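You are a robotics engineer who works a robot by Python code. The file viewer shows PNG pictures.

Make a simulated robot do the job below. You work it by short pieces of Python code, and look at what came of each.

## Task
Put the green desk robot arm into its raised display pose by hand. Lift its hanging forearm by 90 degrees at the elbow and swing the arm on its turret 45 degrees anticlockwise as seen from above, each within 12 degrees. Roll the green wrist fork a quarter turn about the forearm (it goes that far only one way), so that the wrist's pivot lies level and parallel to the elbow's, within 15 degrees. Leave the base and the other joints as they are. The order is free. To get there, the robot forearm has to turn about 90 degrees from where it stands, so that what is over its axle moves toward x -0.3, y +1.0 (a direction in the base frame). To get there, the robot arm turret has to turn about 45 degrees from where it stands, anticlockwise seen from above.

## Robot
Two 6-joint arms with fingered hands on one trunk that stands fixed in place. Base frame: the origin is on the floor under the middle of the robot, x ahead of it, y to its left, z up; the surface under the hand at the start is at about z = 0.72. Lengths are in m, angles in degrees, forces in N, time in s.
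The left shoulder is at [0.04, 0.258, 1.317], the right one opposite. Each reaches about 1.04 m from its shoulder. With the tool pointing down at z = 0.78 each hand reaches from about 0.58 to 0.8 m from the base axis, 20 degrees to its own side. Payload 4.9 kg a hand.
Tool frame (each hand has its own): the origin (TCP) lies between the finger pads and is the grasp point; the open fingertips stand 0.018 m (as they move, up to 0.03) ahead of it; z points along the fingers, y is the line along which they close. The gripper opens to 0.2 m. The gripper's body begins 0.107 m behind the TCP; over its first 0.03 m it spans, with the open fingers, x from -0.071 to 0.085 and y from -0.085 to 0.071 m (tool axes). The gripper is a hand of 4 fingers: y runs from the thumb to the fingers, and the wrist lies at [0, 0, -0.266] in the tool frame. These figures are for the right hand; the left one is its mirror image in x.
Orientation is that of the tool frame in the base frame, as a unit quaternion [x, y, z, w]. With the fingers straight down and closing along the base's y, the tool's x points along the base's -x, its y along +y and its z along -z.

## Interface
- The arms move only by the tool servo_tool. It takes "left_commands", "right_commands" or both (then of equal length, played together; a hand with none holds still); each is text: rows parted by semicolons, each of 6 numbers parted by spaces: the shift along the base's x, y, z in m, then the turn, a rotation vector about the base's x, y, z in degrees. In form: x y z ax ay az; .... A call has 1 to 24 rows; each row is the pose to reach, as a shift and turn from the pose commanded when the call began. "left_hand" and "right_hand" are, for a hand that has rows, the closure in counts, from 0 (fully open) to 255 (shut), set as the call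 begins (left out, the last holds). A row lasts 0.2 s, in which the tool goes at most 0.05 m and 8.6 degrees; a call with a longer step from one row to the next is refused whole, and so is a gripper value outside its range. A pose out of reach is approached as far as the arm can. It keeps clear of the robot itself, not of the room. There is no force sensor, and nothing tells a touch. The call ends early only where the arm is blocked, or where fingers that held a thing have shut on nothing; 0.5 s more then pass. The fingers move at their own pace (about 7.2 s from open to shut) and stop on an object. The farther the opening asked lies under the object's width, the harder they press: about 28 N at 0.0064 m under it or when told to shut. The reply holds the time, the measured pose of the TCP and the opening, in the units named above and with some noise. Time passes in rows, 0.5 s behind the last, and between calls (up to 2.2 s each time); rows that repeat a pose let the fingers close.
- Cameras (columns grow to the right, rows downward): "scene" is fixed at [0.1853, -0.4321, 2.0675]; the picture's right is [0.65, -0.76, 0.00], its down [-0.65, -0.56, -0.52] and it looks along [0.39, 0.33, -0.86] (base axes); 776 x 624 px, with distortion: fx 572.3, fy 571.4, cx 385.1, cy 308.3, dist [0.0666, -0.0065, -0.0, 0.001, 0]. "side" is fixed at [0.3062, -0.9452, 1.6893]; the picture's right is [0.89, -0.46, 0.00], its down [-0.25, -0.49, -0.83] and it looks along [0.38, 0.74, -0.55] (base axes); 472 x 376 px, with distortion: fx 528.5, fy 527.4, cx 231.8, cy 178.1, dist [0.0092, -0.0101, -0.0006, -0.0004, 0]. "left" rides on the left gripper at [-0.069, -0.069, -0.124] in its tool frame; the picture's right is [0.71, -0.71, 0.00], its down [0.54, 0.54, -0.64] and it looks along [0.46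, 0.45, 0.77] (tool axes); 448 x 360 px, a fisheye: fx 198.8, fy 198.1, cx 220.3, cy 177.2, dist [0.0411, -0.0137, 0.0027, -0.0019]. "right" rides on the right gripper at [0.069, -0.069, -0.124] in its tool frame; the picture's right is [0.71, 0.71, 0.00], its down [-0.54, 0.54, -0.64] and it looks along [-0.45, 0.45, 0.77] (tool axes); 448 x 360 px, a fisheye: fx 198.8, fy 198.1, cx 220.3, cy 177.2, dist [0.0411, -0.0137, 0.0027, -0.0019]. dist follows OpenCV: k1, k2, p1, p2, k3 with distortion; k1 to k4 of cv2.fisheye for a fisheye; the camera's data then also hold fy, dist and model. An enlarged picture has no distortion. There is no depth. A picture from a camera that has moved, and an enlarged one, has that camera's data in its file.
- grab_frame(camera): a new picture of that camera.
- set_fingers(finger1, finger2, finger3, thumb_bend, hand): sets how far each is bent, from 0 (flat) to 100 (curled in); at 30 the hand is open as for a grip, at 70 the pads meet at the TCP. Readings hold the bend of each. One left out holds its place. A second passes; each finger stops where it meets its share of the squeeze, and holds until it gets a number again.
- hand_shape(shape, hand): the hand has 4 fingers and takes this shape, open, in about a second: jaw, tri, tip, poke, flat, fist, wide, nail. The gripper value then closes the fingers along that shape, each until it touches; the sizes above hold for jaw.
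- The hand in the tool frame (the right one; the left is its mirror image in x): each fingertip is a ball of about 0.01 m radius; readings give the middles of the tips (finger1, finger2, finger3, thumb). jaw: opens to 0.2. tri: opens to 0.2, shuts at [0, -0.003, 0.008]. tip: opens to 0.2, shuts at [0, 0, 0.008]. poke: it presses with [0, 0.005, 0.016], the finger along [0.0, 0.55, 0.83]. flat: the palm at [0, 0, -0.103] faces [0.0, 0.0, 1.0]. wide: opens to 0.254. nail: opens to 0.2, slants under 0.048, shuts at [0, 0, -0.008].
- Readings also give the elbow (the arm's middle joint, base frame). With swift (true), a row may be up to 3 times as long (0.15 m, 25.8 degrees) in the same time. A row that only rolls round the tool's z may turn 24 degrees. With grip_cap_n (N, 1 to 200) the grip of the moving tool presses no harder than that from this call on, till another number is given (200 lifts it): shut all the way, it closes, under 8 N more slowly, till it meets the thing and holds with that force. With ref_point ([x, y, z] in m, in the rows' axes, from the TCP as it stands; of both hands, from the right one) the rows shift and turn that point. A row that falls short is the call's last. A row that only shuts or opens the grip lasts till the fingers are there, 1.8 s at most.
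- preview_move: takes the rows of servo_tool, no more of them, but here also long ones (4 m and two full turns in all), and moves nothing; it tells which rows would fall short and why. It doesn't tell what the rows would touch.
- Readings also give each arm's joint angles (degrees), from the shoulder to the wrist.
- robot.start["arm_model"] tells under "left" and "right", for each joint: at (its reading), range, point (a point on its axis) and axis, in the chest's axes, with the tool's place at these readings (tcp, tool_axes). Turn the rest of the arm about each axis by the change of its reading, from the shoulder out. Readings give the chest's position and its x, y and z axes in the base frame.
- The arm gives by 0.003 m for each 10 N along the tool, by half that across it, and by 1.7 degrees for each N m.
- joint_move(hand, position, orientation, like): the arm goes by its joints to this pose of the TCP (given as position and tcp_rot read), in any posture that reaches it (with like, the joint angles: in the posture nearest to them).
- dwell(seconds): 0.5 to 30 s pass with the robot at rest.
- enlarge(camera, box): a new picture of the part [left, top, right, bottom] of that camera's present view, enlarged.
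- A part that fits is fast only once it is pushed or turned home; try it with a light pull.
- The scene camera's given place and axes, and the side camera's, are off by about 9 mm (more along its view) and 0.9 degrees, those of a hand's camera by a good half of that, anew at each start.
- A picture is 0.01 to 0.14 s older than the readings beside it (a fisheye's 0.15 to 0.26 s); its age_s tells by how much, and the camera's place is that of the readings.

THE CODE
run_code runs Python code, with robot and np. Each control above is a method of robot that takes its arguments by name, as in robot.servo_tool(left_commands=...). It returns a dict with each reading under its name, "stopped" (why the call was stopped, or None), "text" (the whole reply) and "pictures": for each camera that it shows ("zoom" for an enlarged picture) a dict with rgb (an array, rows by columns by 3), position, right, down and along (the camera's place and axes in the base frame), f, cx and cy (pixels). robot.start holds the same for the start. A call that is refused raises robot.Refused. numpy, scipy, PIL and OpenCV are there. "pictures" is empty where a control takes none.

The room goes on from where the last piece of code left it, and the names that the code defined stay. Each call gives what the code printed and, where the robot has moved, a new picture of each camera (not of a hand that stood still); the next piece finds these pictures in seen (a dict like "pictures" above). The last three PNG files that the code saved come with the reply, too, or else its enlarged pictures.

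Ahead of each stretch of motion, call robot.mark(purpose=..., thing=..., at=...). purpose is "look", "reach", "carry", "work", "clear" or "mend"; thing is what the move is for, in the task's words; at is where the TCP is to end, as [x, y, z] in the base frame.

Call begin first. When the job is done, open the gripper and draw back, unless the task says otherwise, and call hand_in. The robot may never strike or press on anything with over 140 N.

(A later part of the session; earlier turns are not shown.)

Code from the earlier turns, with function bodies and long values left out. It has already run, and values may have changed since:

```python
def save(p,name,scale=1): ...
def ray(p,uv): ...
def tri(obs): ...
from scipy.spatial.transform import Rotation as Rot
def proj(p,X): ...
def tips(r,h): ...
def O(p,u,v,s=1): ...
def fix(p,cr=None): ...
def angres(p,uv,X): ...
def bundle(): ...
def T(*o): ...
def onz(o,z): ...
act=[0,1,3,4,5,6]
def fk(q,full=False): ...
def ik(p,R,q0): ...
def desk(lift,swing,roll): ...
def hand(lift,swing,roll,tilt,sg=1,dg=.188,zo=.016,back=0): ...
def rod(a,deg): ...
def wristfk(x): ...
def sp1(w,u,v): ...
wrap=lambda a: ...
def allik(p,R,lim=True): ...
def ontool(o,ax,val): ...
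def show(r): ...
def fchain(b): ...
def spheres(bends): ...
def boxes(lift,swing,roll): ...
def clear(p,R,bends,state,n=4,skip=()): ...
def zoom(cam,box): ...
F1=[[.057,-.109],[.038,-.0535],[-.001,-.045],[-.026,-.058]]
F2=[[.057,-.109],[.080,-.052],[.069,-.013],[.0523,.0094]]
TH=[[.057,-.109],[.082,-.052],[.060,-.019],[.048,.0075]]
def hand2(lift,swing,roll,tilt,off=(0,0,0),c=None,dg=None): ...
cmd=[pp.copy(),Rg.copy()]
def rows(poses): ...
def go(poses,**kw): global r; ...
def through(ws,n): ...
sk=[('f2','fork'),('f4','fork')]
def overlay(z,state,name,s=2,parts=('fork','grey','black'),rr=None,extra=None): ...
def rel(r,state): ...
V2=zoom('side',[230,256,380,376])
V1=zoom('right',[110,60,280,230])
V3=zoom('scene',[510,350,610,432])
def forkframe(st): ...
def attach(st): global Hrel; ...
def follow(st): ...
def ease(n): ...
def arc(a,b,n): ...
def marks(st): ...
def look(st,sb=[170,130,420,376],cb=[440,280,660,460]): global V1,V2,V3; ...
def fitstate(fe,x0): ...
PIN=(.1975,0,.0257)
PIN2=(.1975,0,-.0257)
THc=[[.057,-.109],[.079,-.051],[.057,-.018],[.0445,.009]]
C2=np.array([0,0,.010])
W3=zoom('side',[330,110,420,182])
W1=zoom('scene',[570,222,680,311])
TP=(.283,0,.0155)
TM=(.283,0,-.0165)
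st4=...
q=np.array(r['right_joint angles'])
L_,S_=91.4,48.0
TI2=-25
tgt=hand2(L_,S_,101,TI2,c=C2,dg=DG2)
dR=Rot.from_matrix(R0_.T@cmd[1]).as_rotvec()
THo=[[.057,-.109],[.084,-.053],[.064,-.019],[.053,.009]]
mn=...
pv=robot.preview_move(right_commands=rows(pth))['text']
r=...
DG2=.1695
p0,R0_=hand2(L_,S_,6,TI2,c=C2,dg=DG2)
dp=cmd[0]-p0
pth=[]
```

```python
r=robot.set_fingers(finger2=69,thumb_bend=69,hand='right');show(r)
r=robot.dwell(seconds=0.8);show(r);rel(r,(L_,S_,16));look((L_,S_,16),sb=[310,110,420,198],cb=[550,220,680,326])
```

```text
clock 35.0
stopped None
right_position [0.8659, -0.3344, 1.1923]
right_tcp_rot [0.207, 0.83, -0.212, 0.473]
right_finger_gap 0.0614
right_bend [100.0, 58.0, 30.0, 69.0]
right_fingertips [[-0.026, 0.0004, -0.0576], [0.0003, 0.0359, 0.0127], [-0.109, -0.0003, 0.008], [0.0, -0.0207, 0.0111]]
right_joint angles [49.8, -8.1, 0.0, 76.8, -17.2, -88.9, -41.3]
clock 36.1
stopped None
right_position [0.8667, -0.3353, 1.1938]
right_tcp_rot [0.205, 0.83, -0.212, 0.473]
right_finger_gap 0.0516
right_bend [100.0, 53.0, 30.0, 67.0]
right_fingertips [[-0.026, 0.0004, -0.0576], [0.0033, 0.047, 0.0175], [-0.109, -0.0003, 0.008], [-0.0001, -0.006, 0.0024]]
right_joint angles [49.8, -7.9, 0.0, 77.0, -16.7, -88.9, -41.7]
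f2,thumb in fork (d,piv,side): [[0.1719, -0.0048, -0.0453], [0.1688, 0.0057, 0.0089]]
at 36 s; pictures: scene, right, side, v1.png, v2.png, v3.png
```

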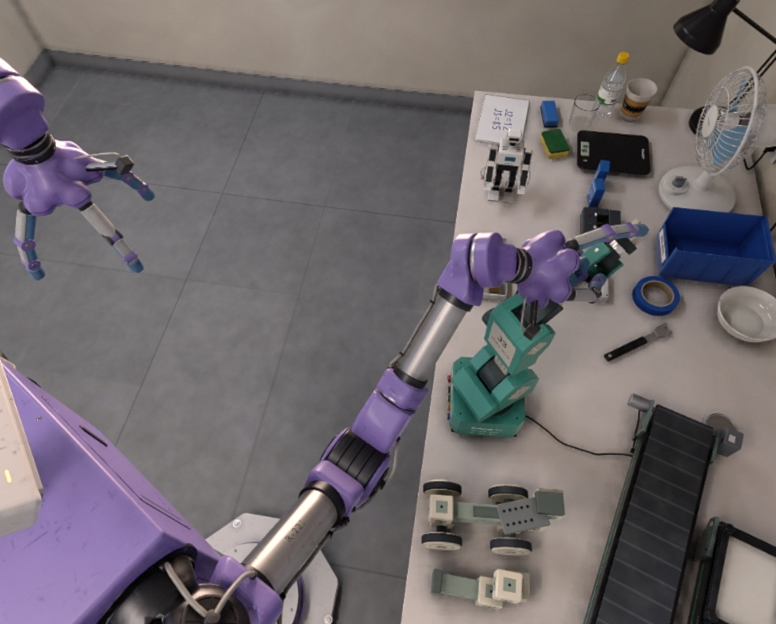

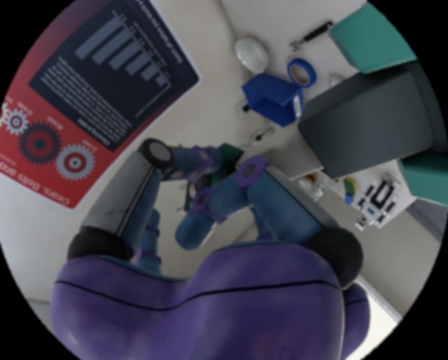

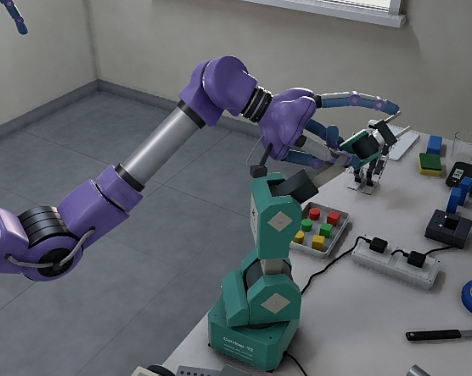

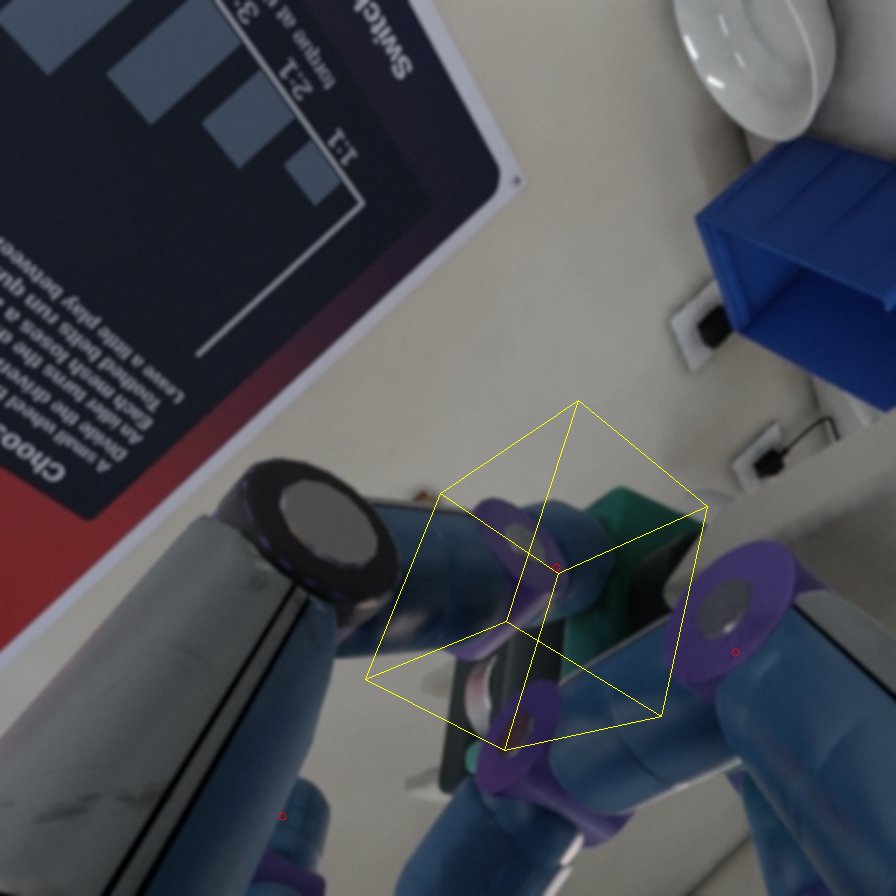

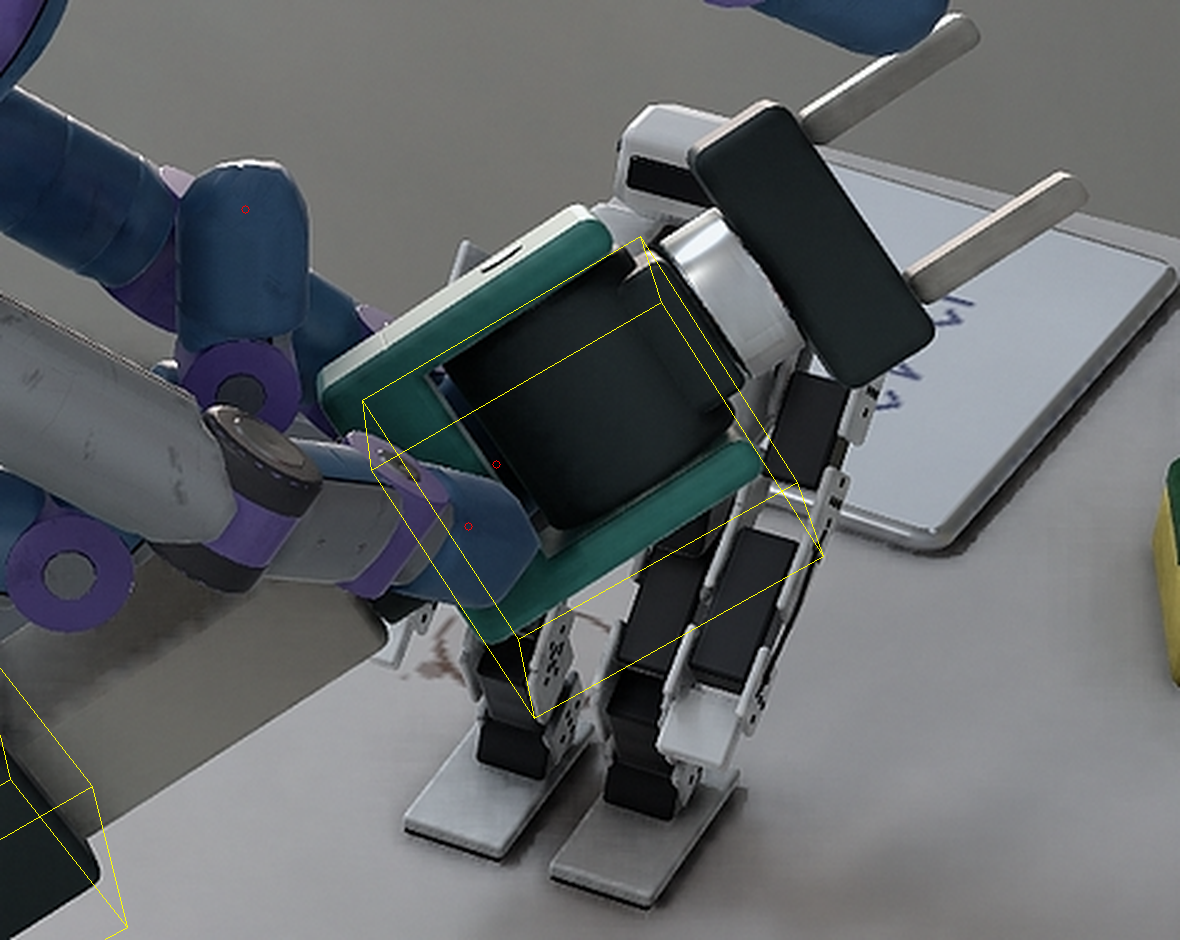

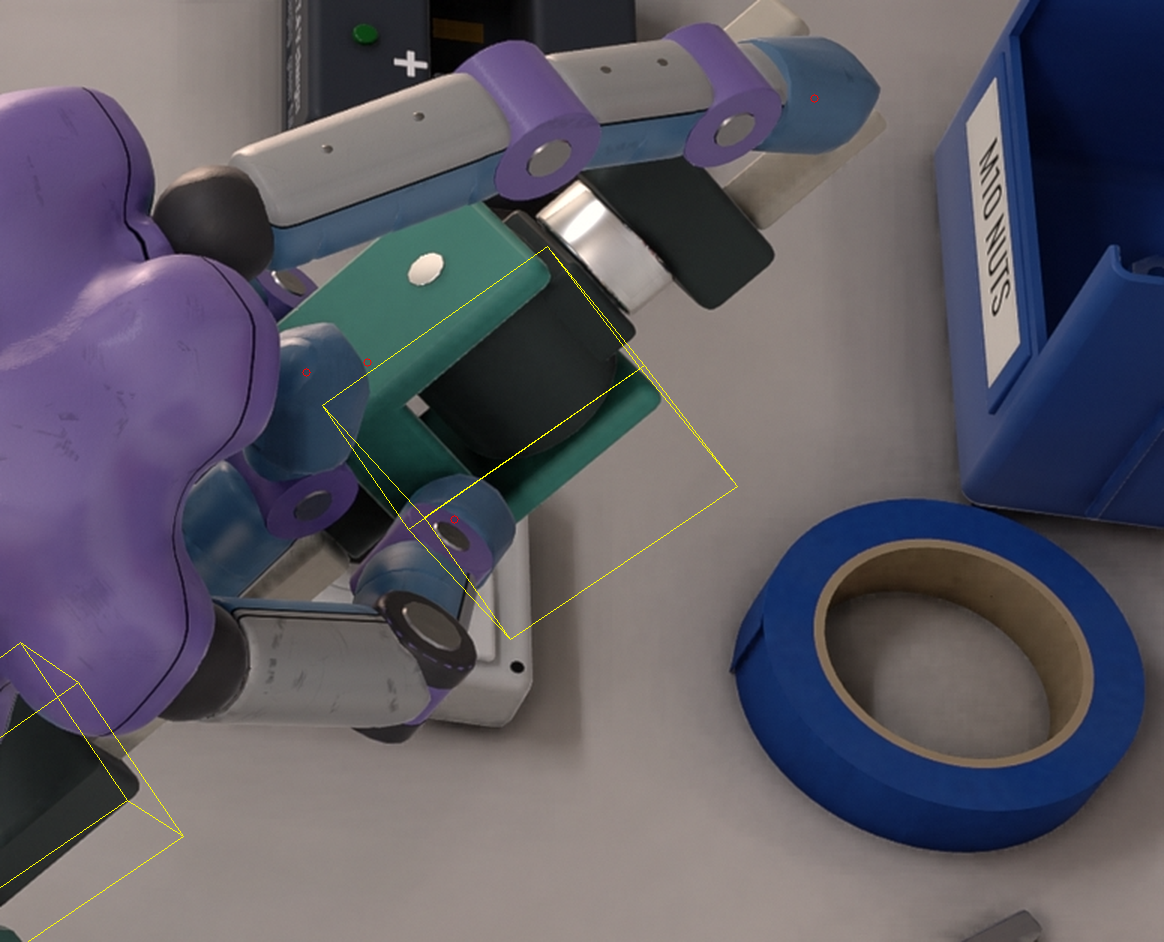

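```python
st5=fitstate([(PIN,O(V2,502,257,2.5)),(TP,O(V2,971,26,2.5)),(TM,O(V2,1079,185,2.5)),(PIN,O(V3,425,269,1.5)),(TP,O(V3,797,12,1.5)),((.213,-.018,.0245),O(V3,548,268,1.5)),((.213,-.018,-.0245),O(V3,662,400,1.5)),((.213,-.018,-.0245),O(V2,763,472,2.5))],[91,54,25])
rel(r,st5);print(clear(cmd[0],cmd[1],[F1,F2,30,69],st5,5,sk))
robot.mark(purpose='mend',thing='green wrist fork',at=cmd[0].round(3).tolist())
r=robot.set_fingers(finger2=74,thumb_bend=59,hand='right');show(r)
r=robot.dwell(seconds=0.8);show(r);rel(r,(L_,S_,16));look((L_,S_,16),sb=[190,90,440,376],cb=[440,210,700,450])
```

```text
state [91.1 55.1 27.6] rms 0.0026
f2,thumb in fork (d,piv,side): [[0.1751, -0.0071, -0.026], [0.1671, -0.0034, 0.0285]]
[('f4-grey', 0.004), ('f2-grey', 0.009), ('f1-fork', 0.013), ('f1-grey', 0.015), ('f3-tool', 0.019)]
clock 37.4
stopped None
right_position [0.8675, -0.3324, 1.1895]
right_tcp_rot [0.207, 0.831, -0.212, 0.472]
right_finger_gap 0.0573
right_bend [100.0, 55.0, 30.0, 61.0]
right_fingertips [[-0.026, 0.0004, -0.0576], [-0.0016, 0.0413, 0.0169], [-0.109, -0.0003, 0.008], [-0.0003, -0.0256, 0.0045]]
right_joint angles [49.8, -8.2, 0.0, 76.4, -17.2, -88.8, -41.1]
clock 38.2
stopped None
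right_position [0.8674, -0.3325, 1.1892]
right_tcp_rot [0.206, 0.831, -0.212, 0.471]
right_finger_gap 0.057
right_bend [100.0, 55.0, 30.0, 62.0]
right_fingertips [[-0.026, 0.0004, -0.0576], [-0.0002, 0.0406, 0.0159], [-0.109, -0.0003, 0.008], [0.0, -0.0243, 0.0051]]
right_joint angles [49.8, -8.2, 0.0, 76.4, -17.2, -88.9, -41.1]
f2,thumb in fork (d,piv,side): [[0.1711, -0.0049, -0.0423], [0.1667, -0.0007, 0.0233]]
at 38 s; pictures: scene, right, side, v1.png, v2.png, v3.png
```

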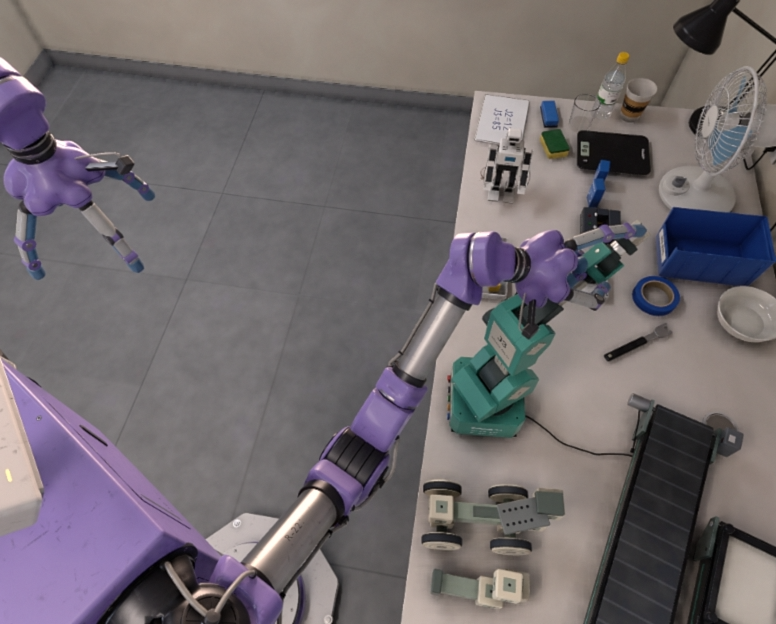

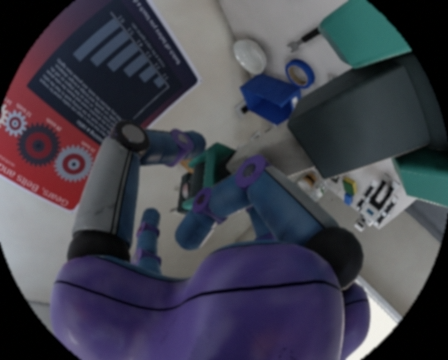

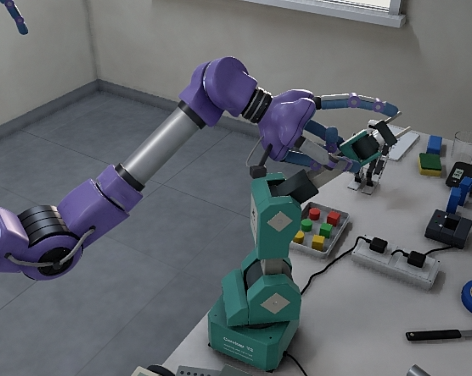

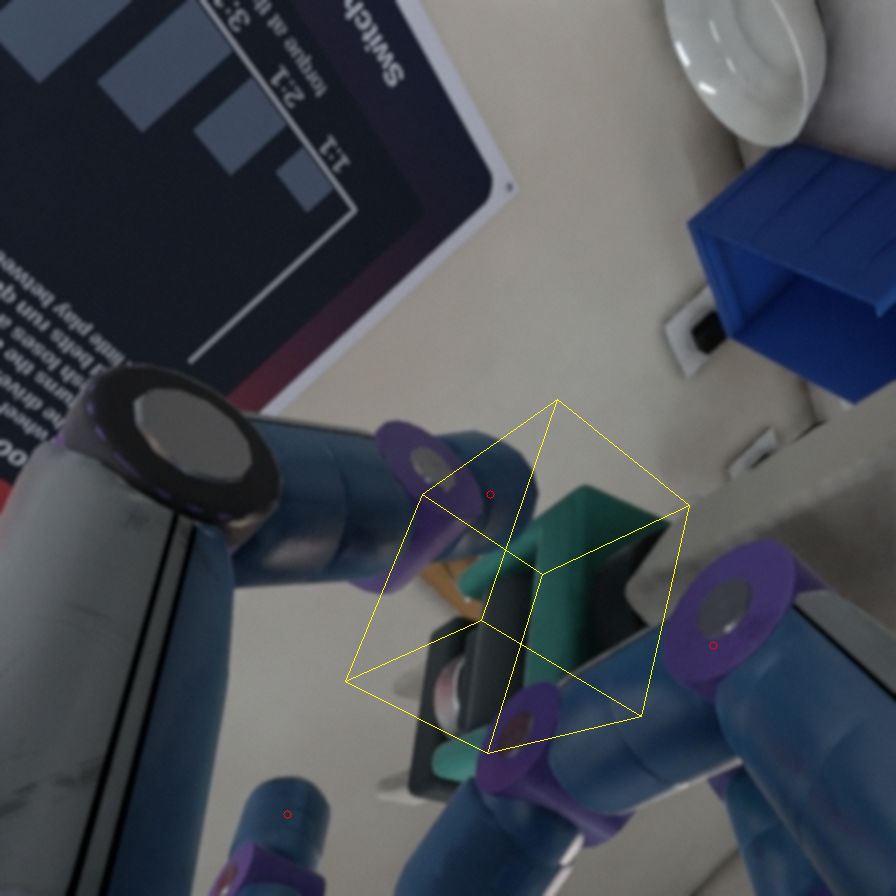

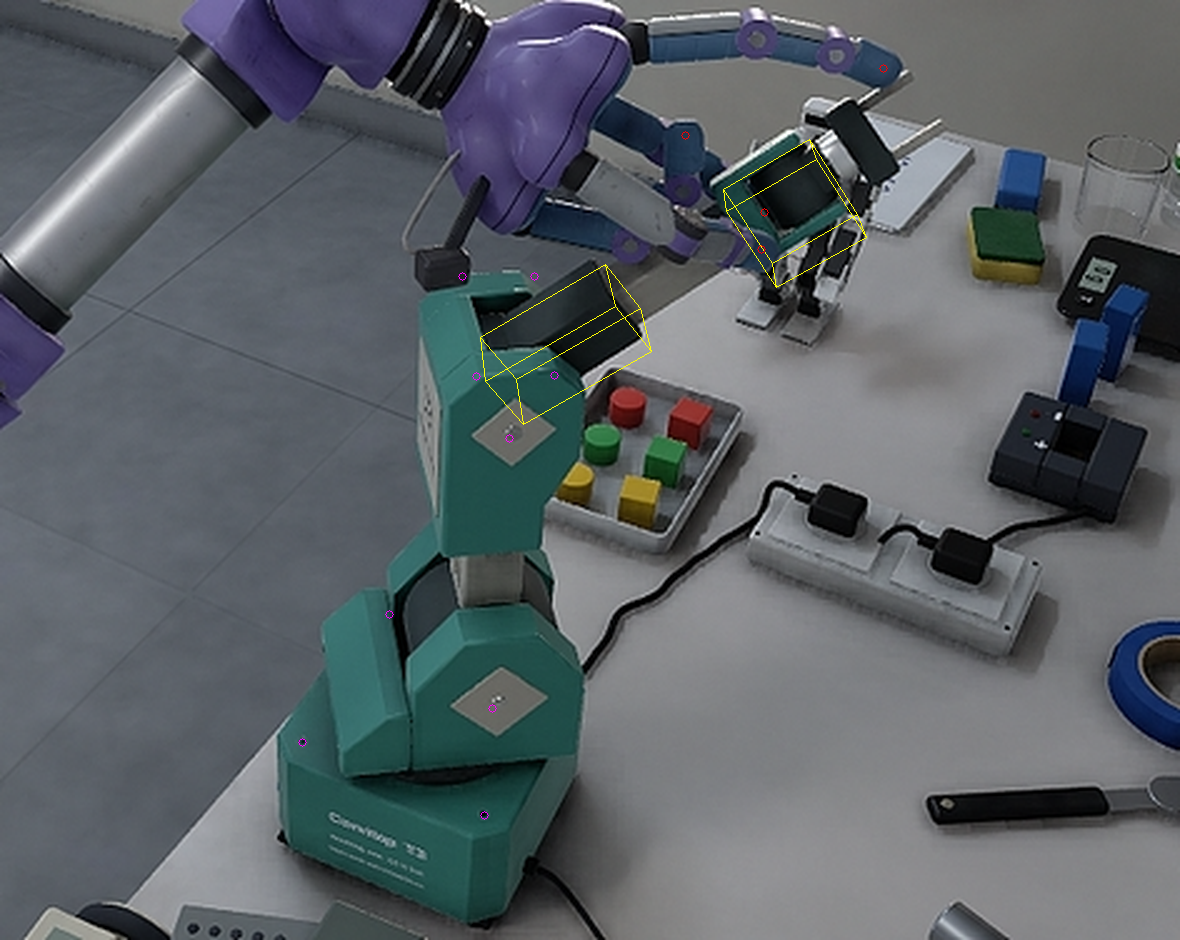

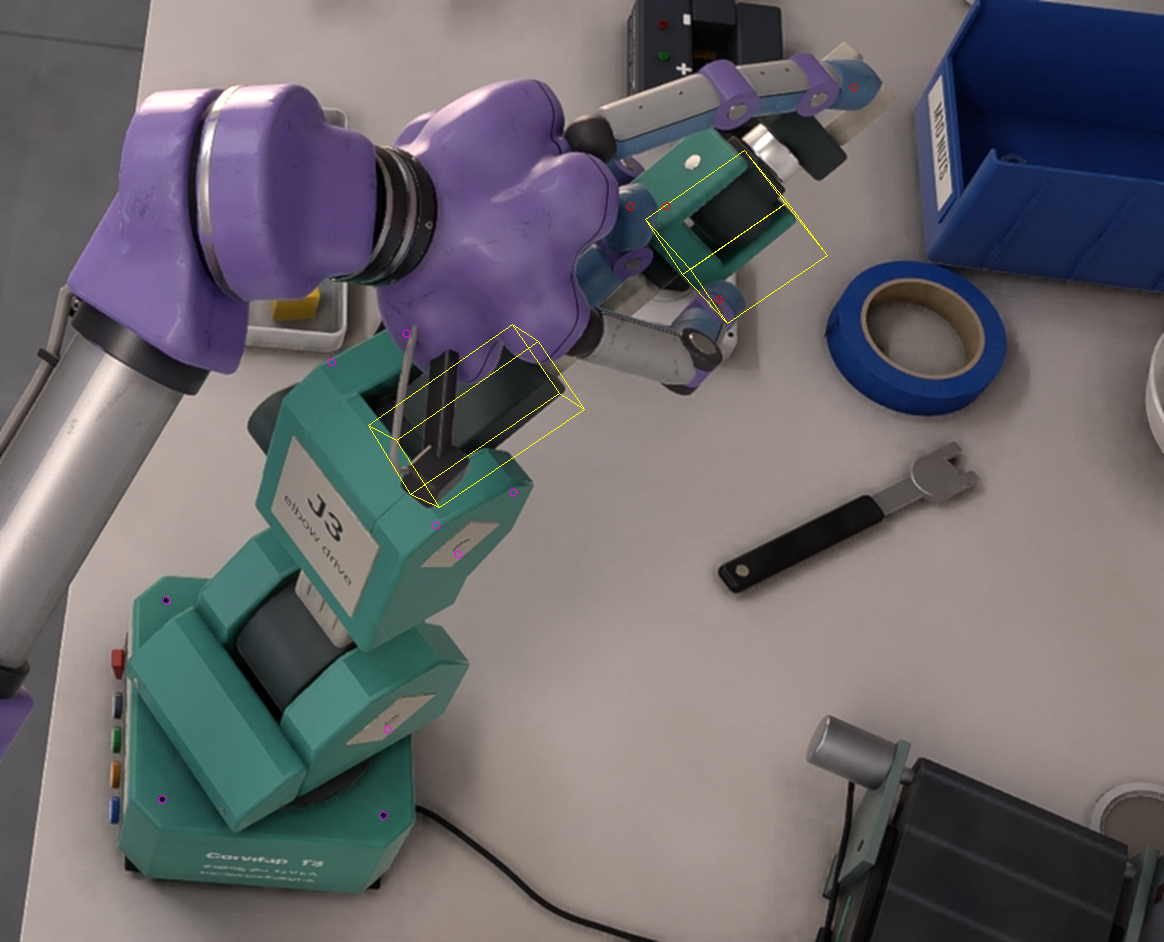

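```python
look((91,54.5,27),sb=[310,110,420,198],cb=[550,220,680,326]);rel(r,(91,54.5,27))
C3=np.array([0,-.0185,.008]);q=np.array(r['right_joint angles'])
F2d=[[.057,-.109],[.055,-.049],[.033,-.013],[.010,.008]]
for sw,ro in [(54.5,107),(54.5,90),(54.5,70),(54.5,50),(54.5,30),(54.5,15),(44,15),(44,0),(44,-10),(44,-16),(44,-20)]:
    p,R=hand2(91,sw,ro,TI2,c=C3,dg=DG2);q,e_=ik(p,R,q);print(sw,ro,q[act].round(),round(e_,4),clear(p,R,[F1,F2d,30,THc],(91,sw,ro-80),4,sk))
```

```text
f2,thumb in fork (d,piv,side): [[0.1739, -0.0067, -0.0245], [0.1638, -0.0105, 0.0404]]
54.5 107 [ 52. -11.  71. -22. -86. -45.] 0.0 [('f4-grey', 0.003), ('f2-grey', 0.005), ('f1-grey', 0.012), ('f3-tool', 0.015)]
54.5 90 [ 48.  -5.  82.   1. -85. -48.] 0.0 [('f4-grey', 0.004), ('f2-grey', 0.006), ('f1-grey', 0.014), ('f3-tool', 0.015)]
54.5 70 [ 44.   6.  88.  29. -80. -49.] 0.0 [('f4-grey', 0.003), ('f2-grey', 0.005), ('f3-tool', 0.015), ('f1-grey', 0.018)]
54.5 50 [ 40.  17.  87.  56. -68. -55.] 0.0 [('f4-grey', 0.0), ('f2-grey', 0.002), ('f3-tool', 0.015), ('f1-grey', 0.016)]
54.5 30 [ 39.  23.  78.  88. -58. -74.] 0.0 [('f4-grey', 0.001), ('f2-grey', 0.003), ('f1-grey', 0.013), ('f3-tool', 0.015)]
54.5 15 [ 41.  24.  66. 115. -61. -90.] 0.0 [('f4-grey', 0.004), ('f2-grey', 0.005), ('f1-grey', 0.012), ('f3-tool', 0.015)]
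44 15 [ 33.  27.  78. 102. -46. -84.] 0.0 [('f4-grey', 0.004), ('f2-grey', 0.005), ('f1-grey', 0.012), ('f3-tool', 0.015)]
44 0 [  37.   26.   65.  133.  -56. -103.] 0.0 [('f4-grey', 0.004), ('f2-grey', 0.006), ('f1-grey', 0.014), ('f3-tool', 0.015)]
44 -10 [  41.   24.   53.  149.  -68. -108.] 0.0 [('f4-grey', 0.004), ('f2-grey', 0.006), ('f3-tool', 0.015), ('f1-grey', 0.016)]
44 -16 [  46.   23.   44.  157.  -77. -109.] 0.0 [('f4-grey', 0.003), ('f2-grey', 0.005), ('f3-tool', 0.015), ('f1-grey', 0.017)]
44 -20 [  50.   22.   35.  162.  -85. -109.] 0.0 [('f4-grey', 0.003), ('f2-grey', 0.005), ('f3-tool', 0.015), ('f1-grey', 0.018)]
at 38 s; pictures: v1.png, v2.png, v3.png
```

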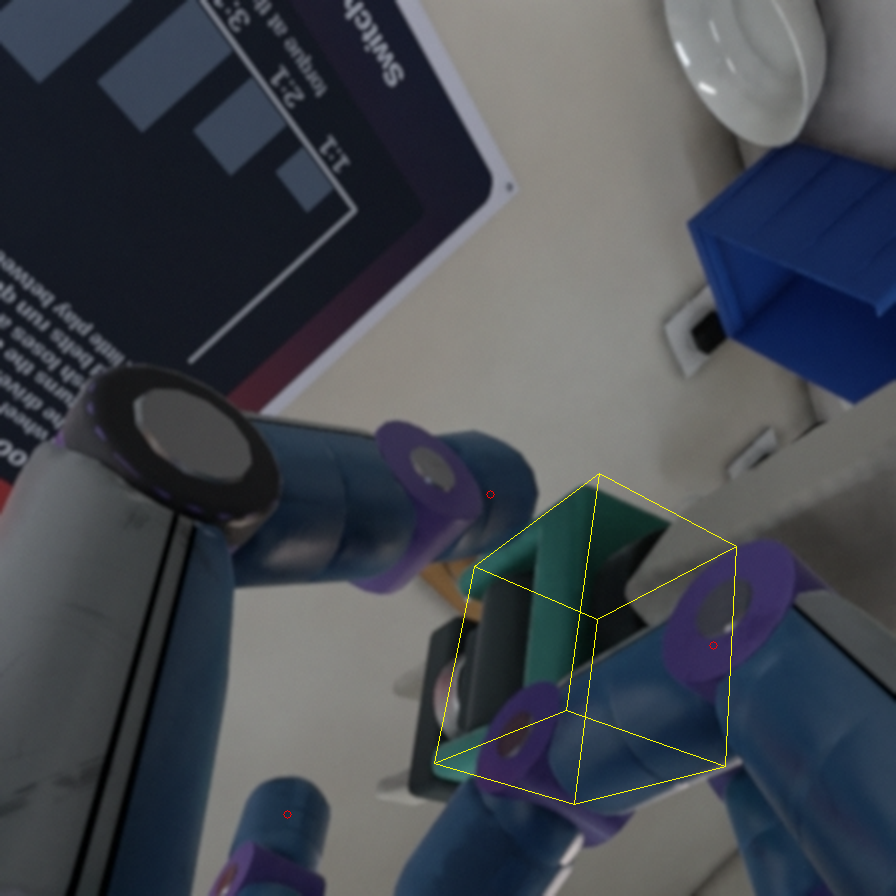

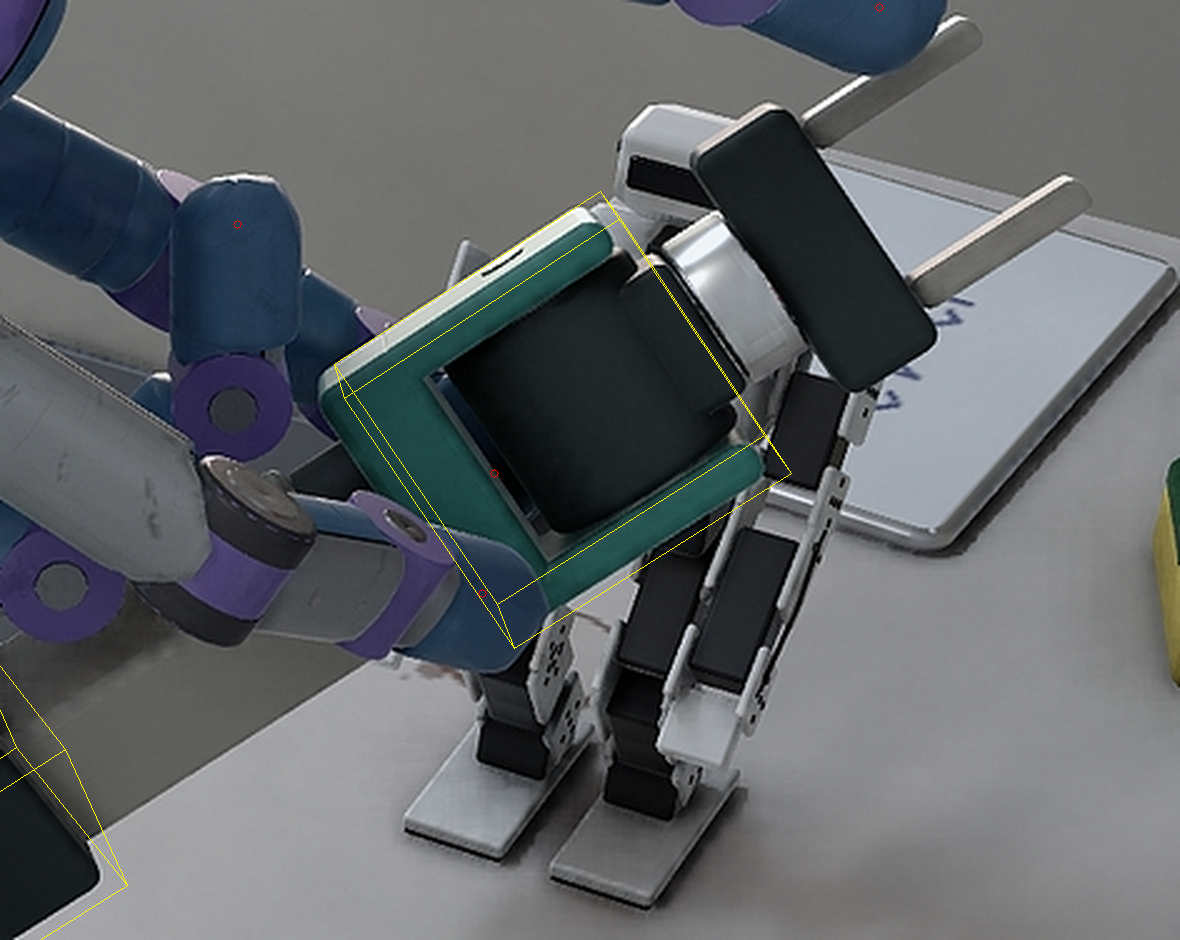

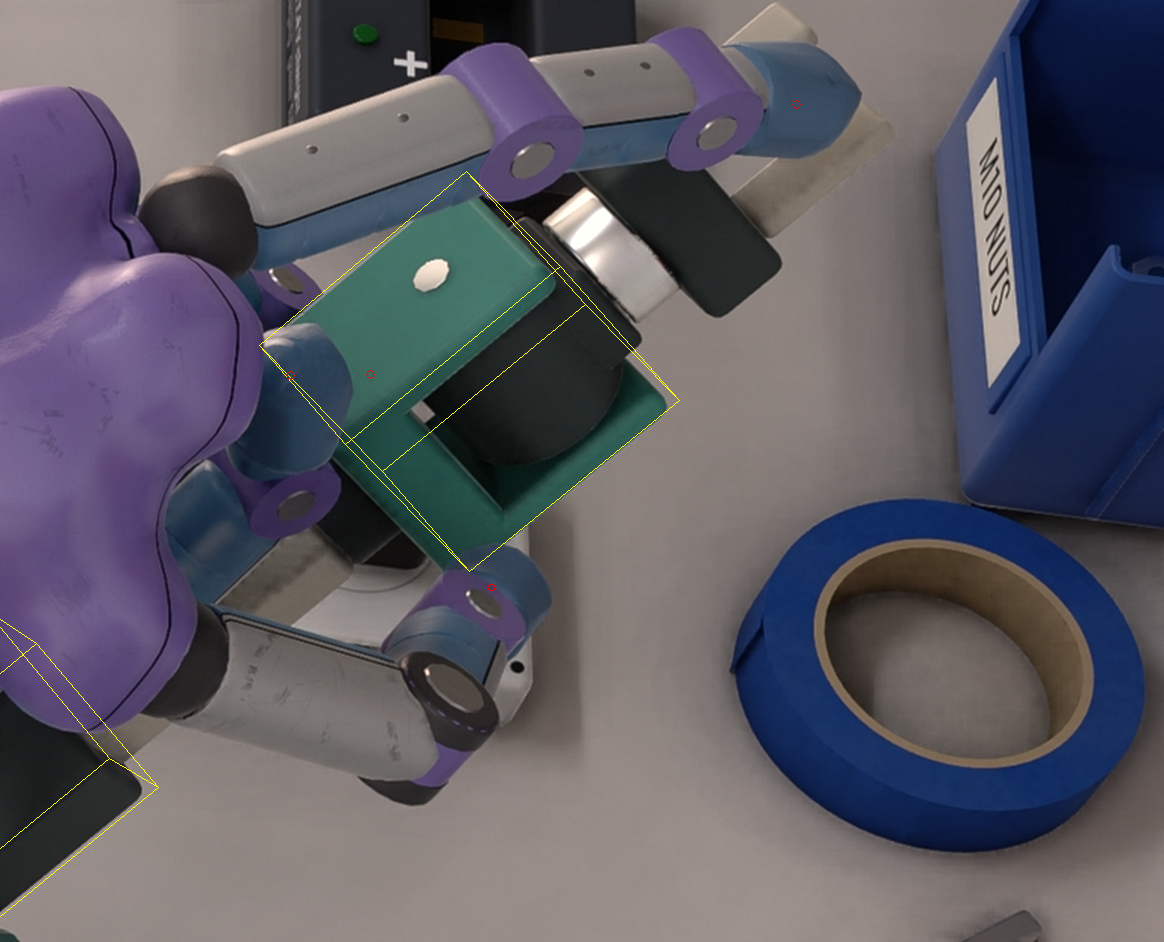

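```python
s6=np.array([91,54.3,28.]);e,Rk=forkframe(s6)
pm=np.array(r['right_position'])
pseat=pm+cmd[1][:,1]*.0135+Rk[:,0]*.001
Hrel=(Rk.T@(pseat-e),Rk.T@cmd[1])
F2e=[[.057,-.109],[.063,-.049],[.046,-.010],[.028,.0135]];THe=[[.057,-.109],[.070,-.049],[.041,-.019],[.0243,.005]];HE=[F1,F2e,30,THe]
q=np.array(r['right_joint angles'])
for s_ in [(91,54.3,28),(91,54.3,0),(91,54.3,-30),(91,54.3,-58),(90,44,-58),(90,44,-75),(90,44,-85),(90,44,-90),(90,44,-95)]:
    p,R=follow(s_);q,e_=ik(p,R,q);print(s_,q[act].round(),round(e_,4),clear(p,R,HE,s_,5,sk))
s7=np.array([91,54.3,-7.])
pth=[(cmd[0]+(pseat-cmd[0])*u,cmd[1]) for u in (.3,.55,.8,1)]+arc(s6,s7,8)
robot.mark(purpose='work',thing='green wrist fork',at=follow((90,45,-90))[0].round(3).tolist())
go(pth);rel(r,s7);look(s7,sb=[300,100,450,220],cb=[470,200,690,380])
```

```text
(91, 54.3, 28) [ 51.  -9.  74. -19. -88. -40.] 0.0 [('f4-grey', 0.004), ('f2-grey', 0.004), ('f3-tool', 0.006), ('f1-grey', 0.009), ('f1-fork', 0.011)]
(91, 54.3, 0) [ 45.   4.  86.  20. -84. -43.] 0.0 [('f4-grey', 0.003), ('f3-tool', 0.006), ('f2-grey', 0.007), ('f1-grey', 0.01), ('f1-fork', 0.011)]
(91, 54.3, -30) [ 40.  19.  84.  60. -66. -53.] 0.0 [('f4-grey', -0.001), ('f2-grey', 0.004), ('f1-grey', 0.005), ('f3-tool', 0.006), ('f1-fork', 0.011)]
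(91, 54.3, -58) [ 42.  24.  66. 106. -60. -82.] 0.0 [('f4-grey', 0.003), ('f2-grey', 0.003), ('f3-tool', 0.006), ('f1-grey', 0.008), ('f1-fork', 0.011)]
(90, 44, -58) [ 34.  26.  78.  93. -48. -72.] 0.0 [('f4-grey', 0.003), ('f2-grey', 0.003), ('f3-tool', 0.006), ('f1-grey', 0.008), ('f1-fork', 0.011)]
(90, 44, -75) [ 38.  25.  63. 127. -55. -96.] 0.0 [('f4-grey', 0.004), ('f2-grey', 0.005), ('f3-tool', 0.006), ('f1-grey', 0.01), ('f1-fork', 0.011)]
(90, 44, -85) [  43.   24.   50.  144.  -67. -103.] 0.0 [('f4-grey', 0.004), ('f2-grey', 0.006), ('f3-tool', 0.006), ('f1-grey', 0.01), ('f1-fork', 0.011)]
(90, 44, -90) [  46.   23.   42.  150.  -74. -104.] 0.0 [('f4-grey', 0.003), ('f3-tool', 0.006), ('f2-grey', 0.007), ('f1-grey', 0.01), ('f1-fork', 0.011)]
(90, 44, -95) [  52.   21.   31.  157.  -83. -105.] 0.0 [('f4-grey', 0.002), ('f3-tool', 0.006), ('f2-grey', 0.007), ('f1-grey', 0.009), ('f1-fork', 0.011)]
clock 40.9
stopped None
right_position [0.8768, -0.3241, 1.1853]
right_tcp_rot [0.176, 0.837, 0.087, 0.511]
right_finger_gap 0.0568
right_bend [100.0, 59.0, 30.0, 62.0]
right_fingertips [[-0.026, 0.0004, -0.0576], [-0.0037, 0.0342, 0.0127], [-0.109, -0.0003, 0.008], [-0.0002, -0.024, 0.0053]]
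right_joint angles [43.7, 7.8, 0.0, 87.3, 29.0, -81.2, -43.9]
err [ 0.0007 -0.0004 -0.0008] [-0.2979  0.0848  0.037 ]
f2,thumb in fork (d,piv,side): [[0.1777, -0.0012, -0.0306], [0.1666, -0.009, 0.0266]]
at 41 s; pictures: scene, right, side, v1.png, v2.png, v3.png
```

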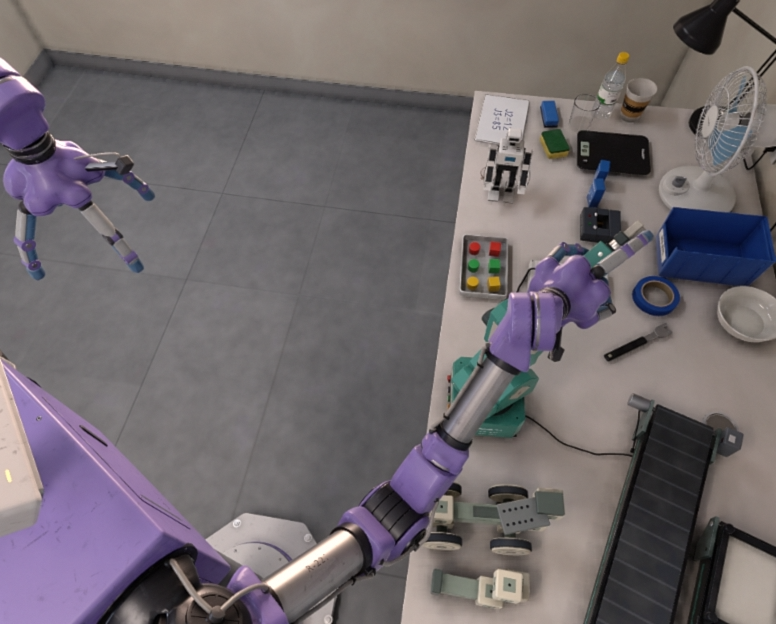

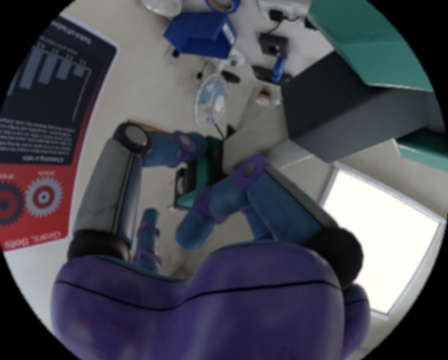

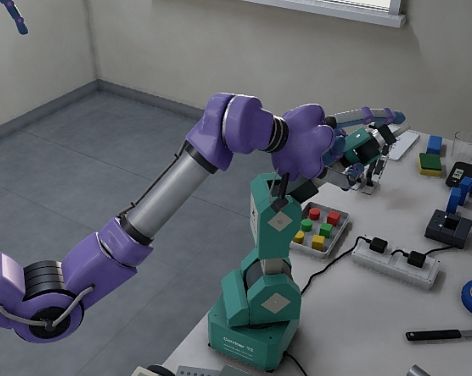

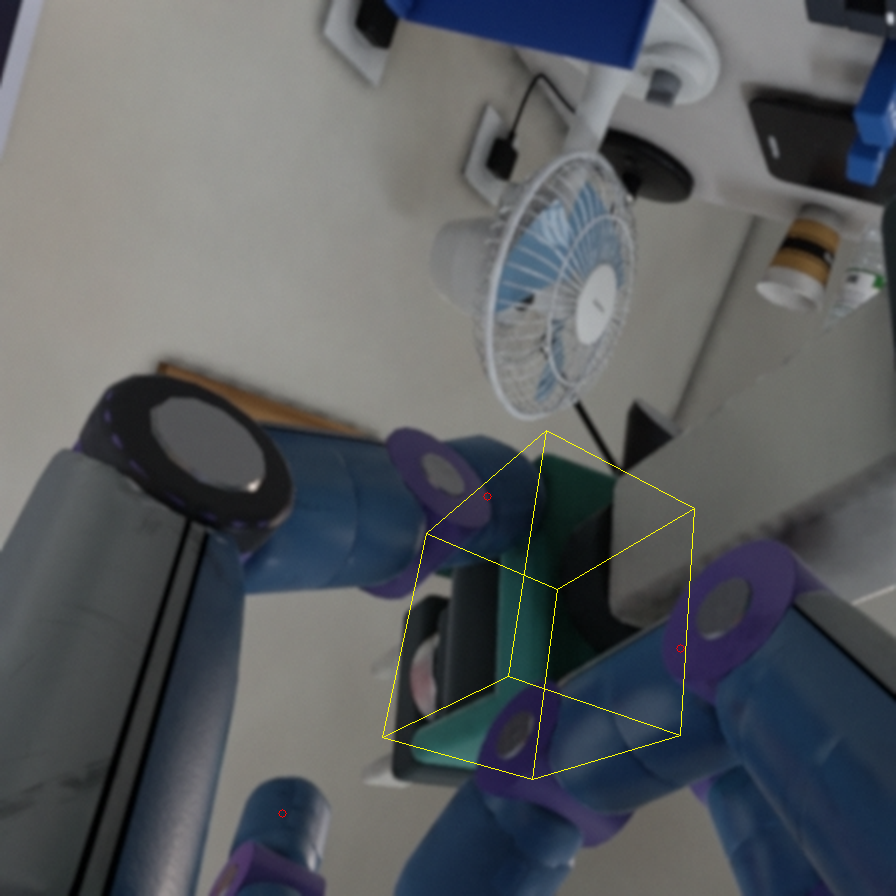

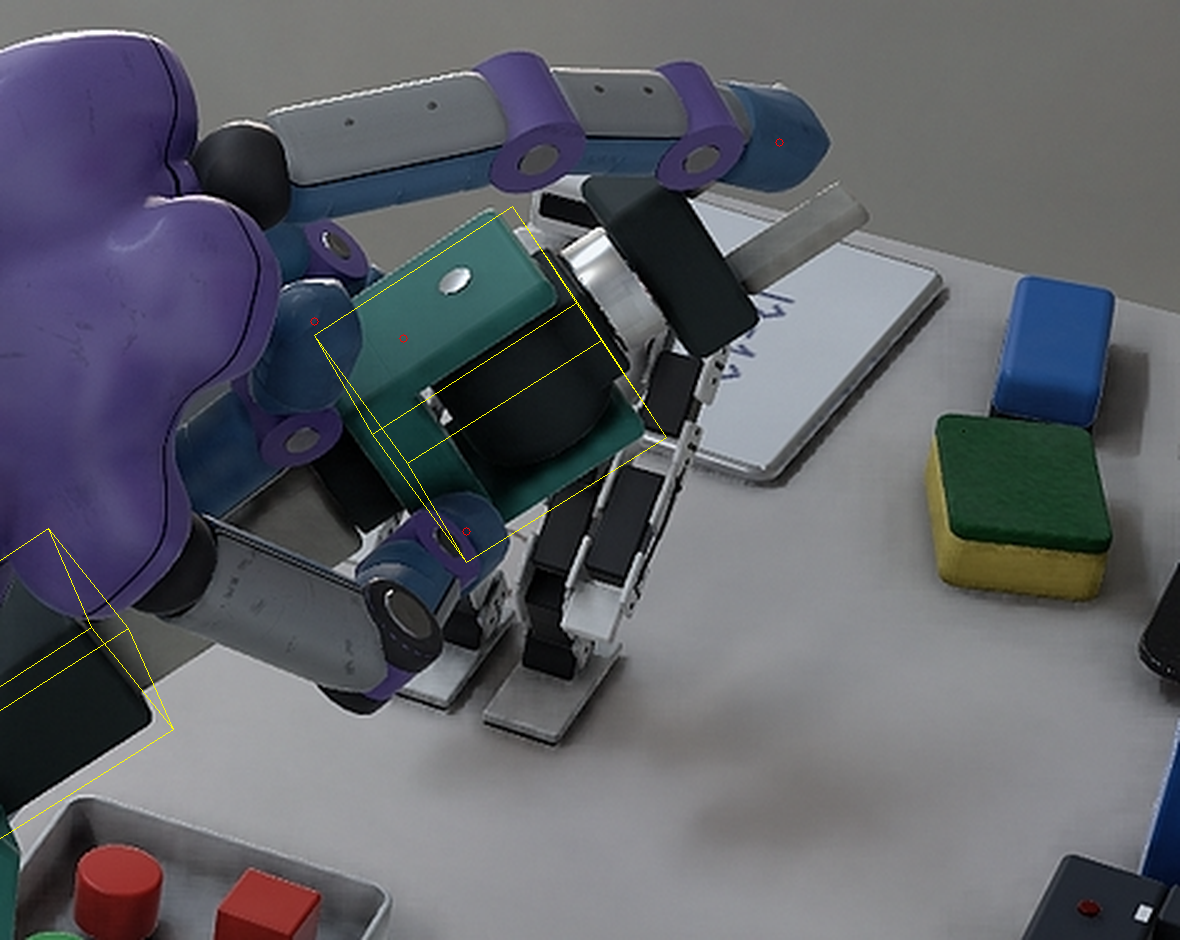

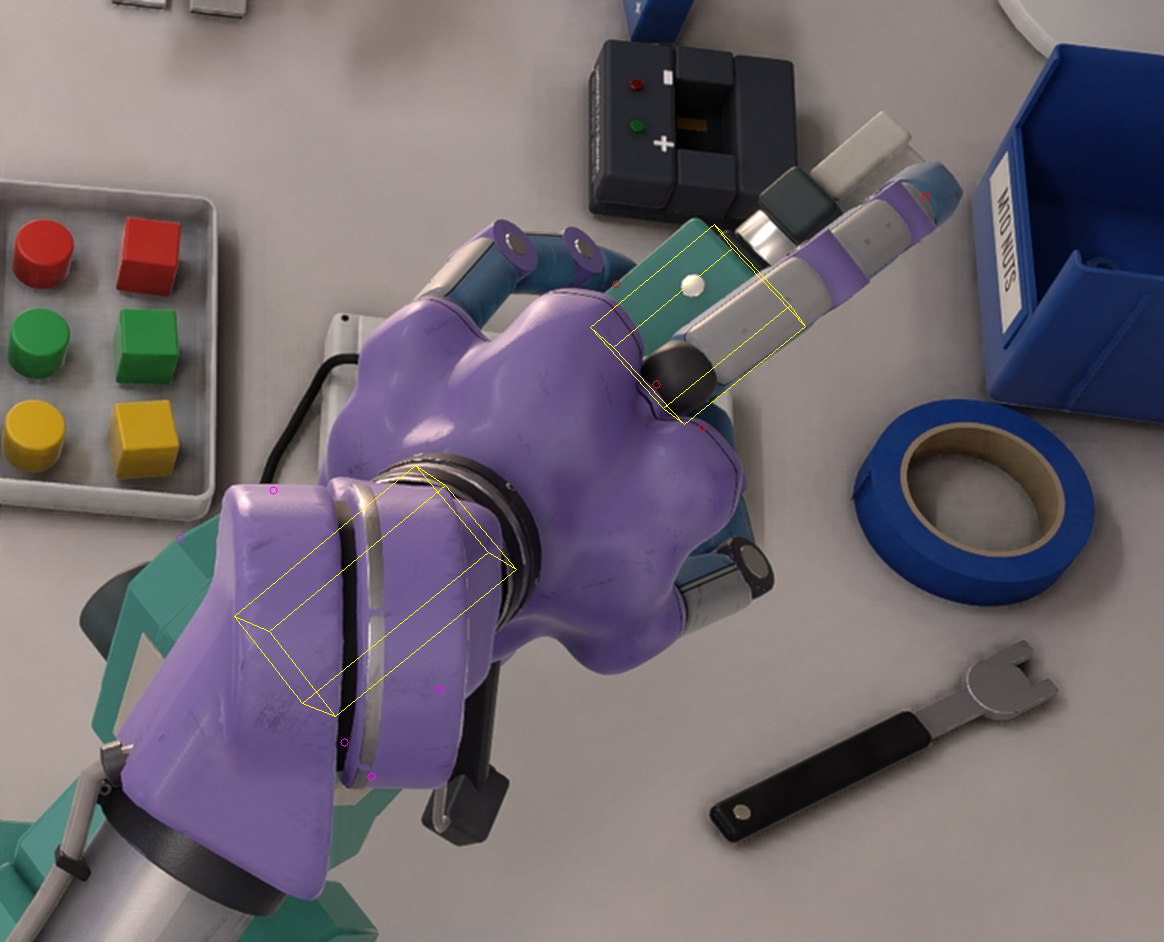

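```python
s8=np.array([91,54.0,-58.])
go(arc(s7,s8,11));rel(r,s8);look((91,55,-53),sb=[300,100,450,220],cb=[470,200,690,380])
```

```text
clock 43.5
stopped None
right_position [0.8794, -0.3249, 1.1829]
right_tcp_rot [0.104, 0.708, 0.501, 0.486]
right_finger_gap 0.0568
right_bend [100.0, 59.0, 30.0, 61.0]
right_fingertips [[-0.0263, -0.0005, -0.0564], [-0.005, 0.0343, 0.012], [-0.109, -0.0003, 0.008], [-0.0004, -0.0259, 0.0036]]
right_joint angles [41.6, 24.0, 0.0, 66.7, 105.8, -59.6, -82.5]
err [ 0.0015  0.0001 -0.0001] [-0.3073 -0.1925 -0.0003]
f2,thumb in fork (d,piv,side): [[0.1793, 0.0, -0.0303], [0.1668, -0.0078, 0.0288]]
at 43 s; pictures: scene, right, side, v1.png, v2.png, v3.png
```

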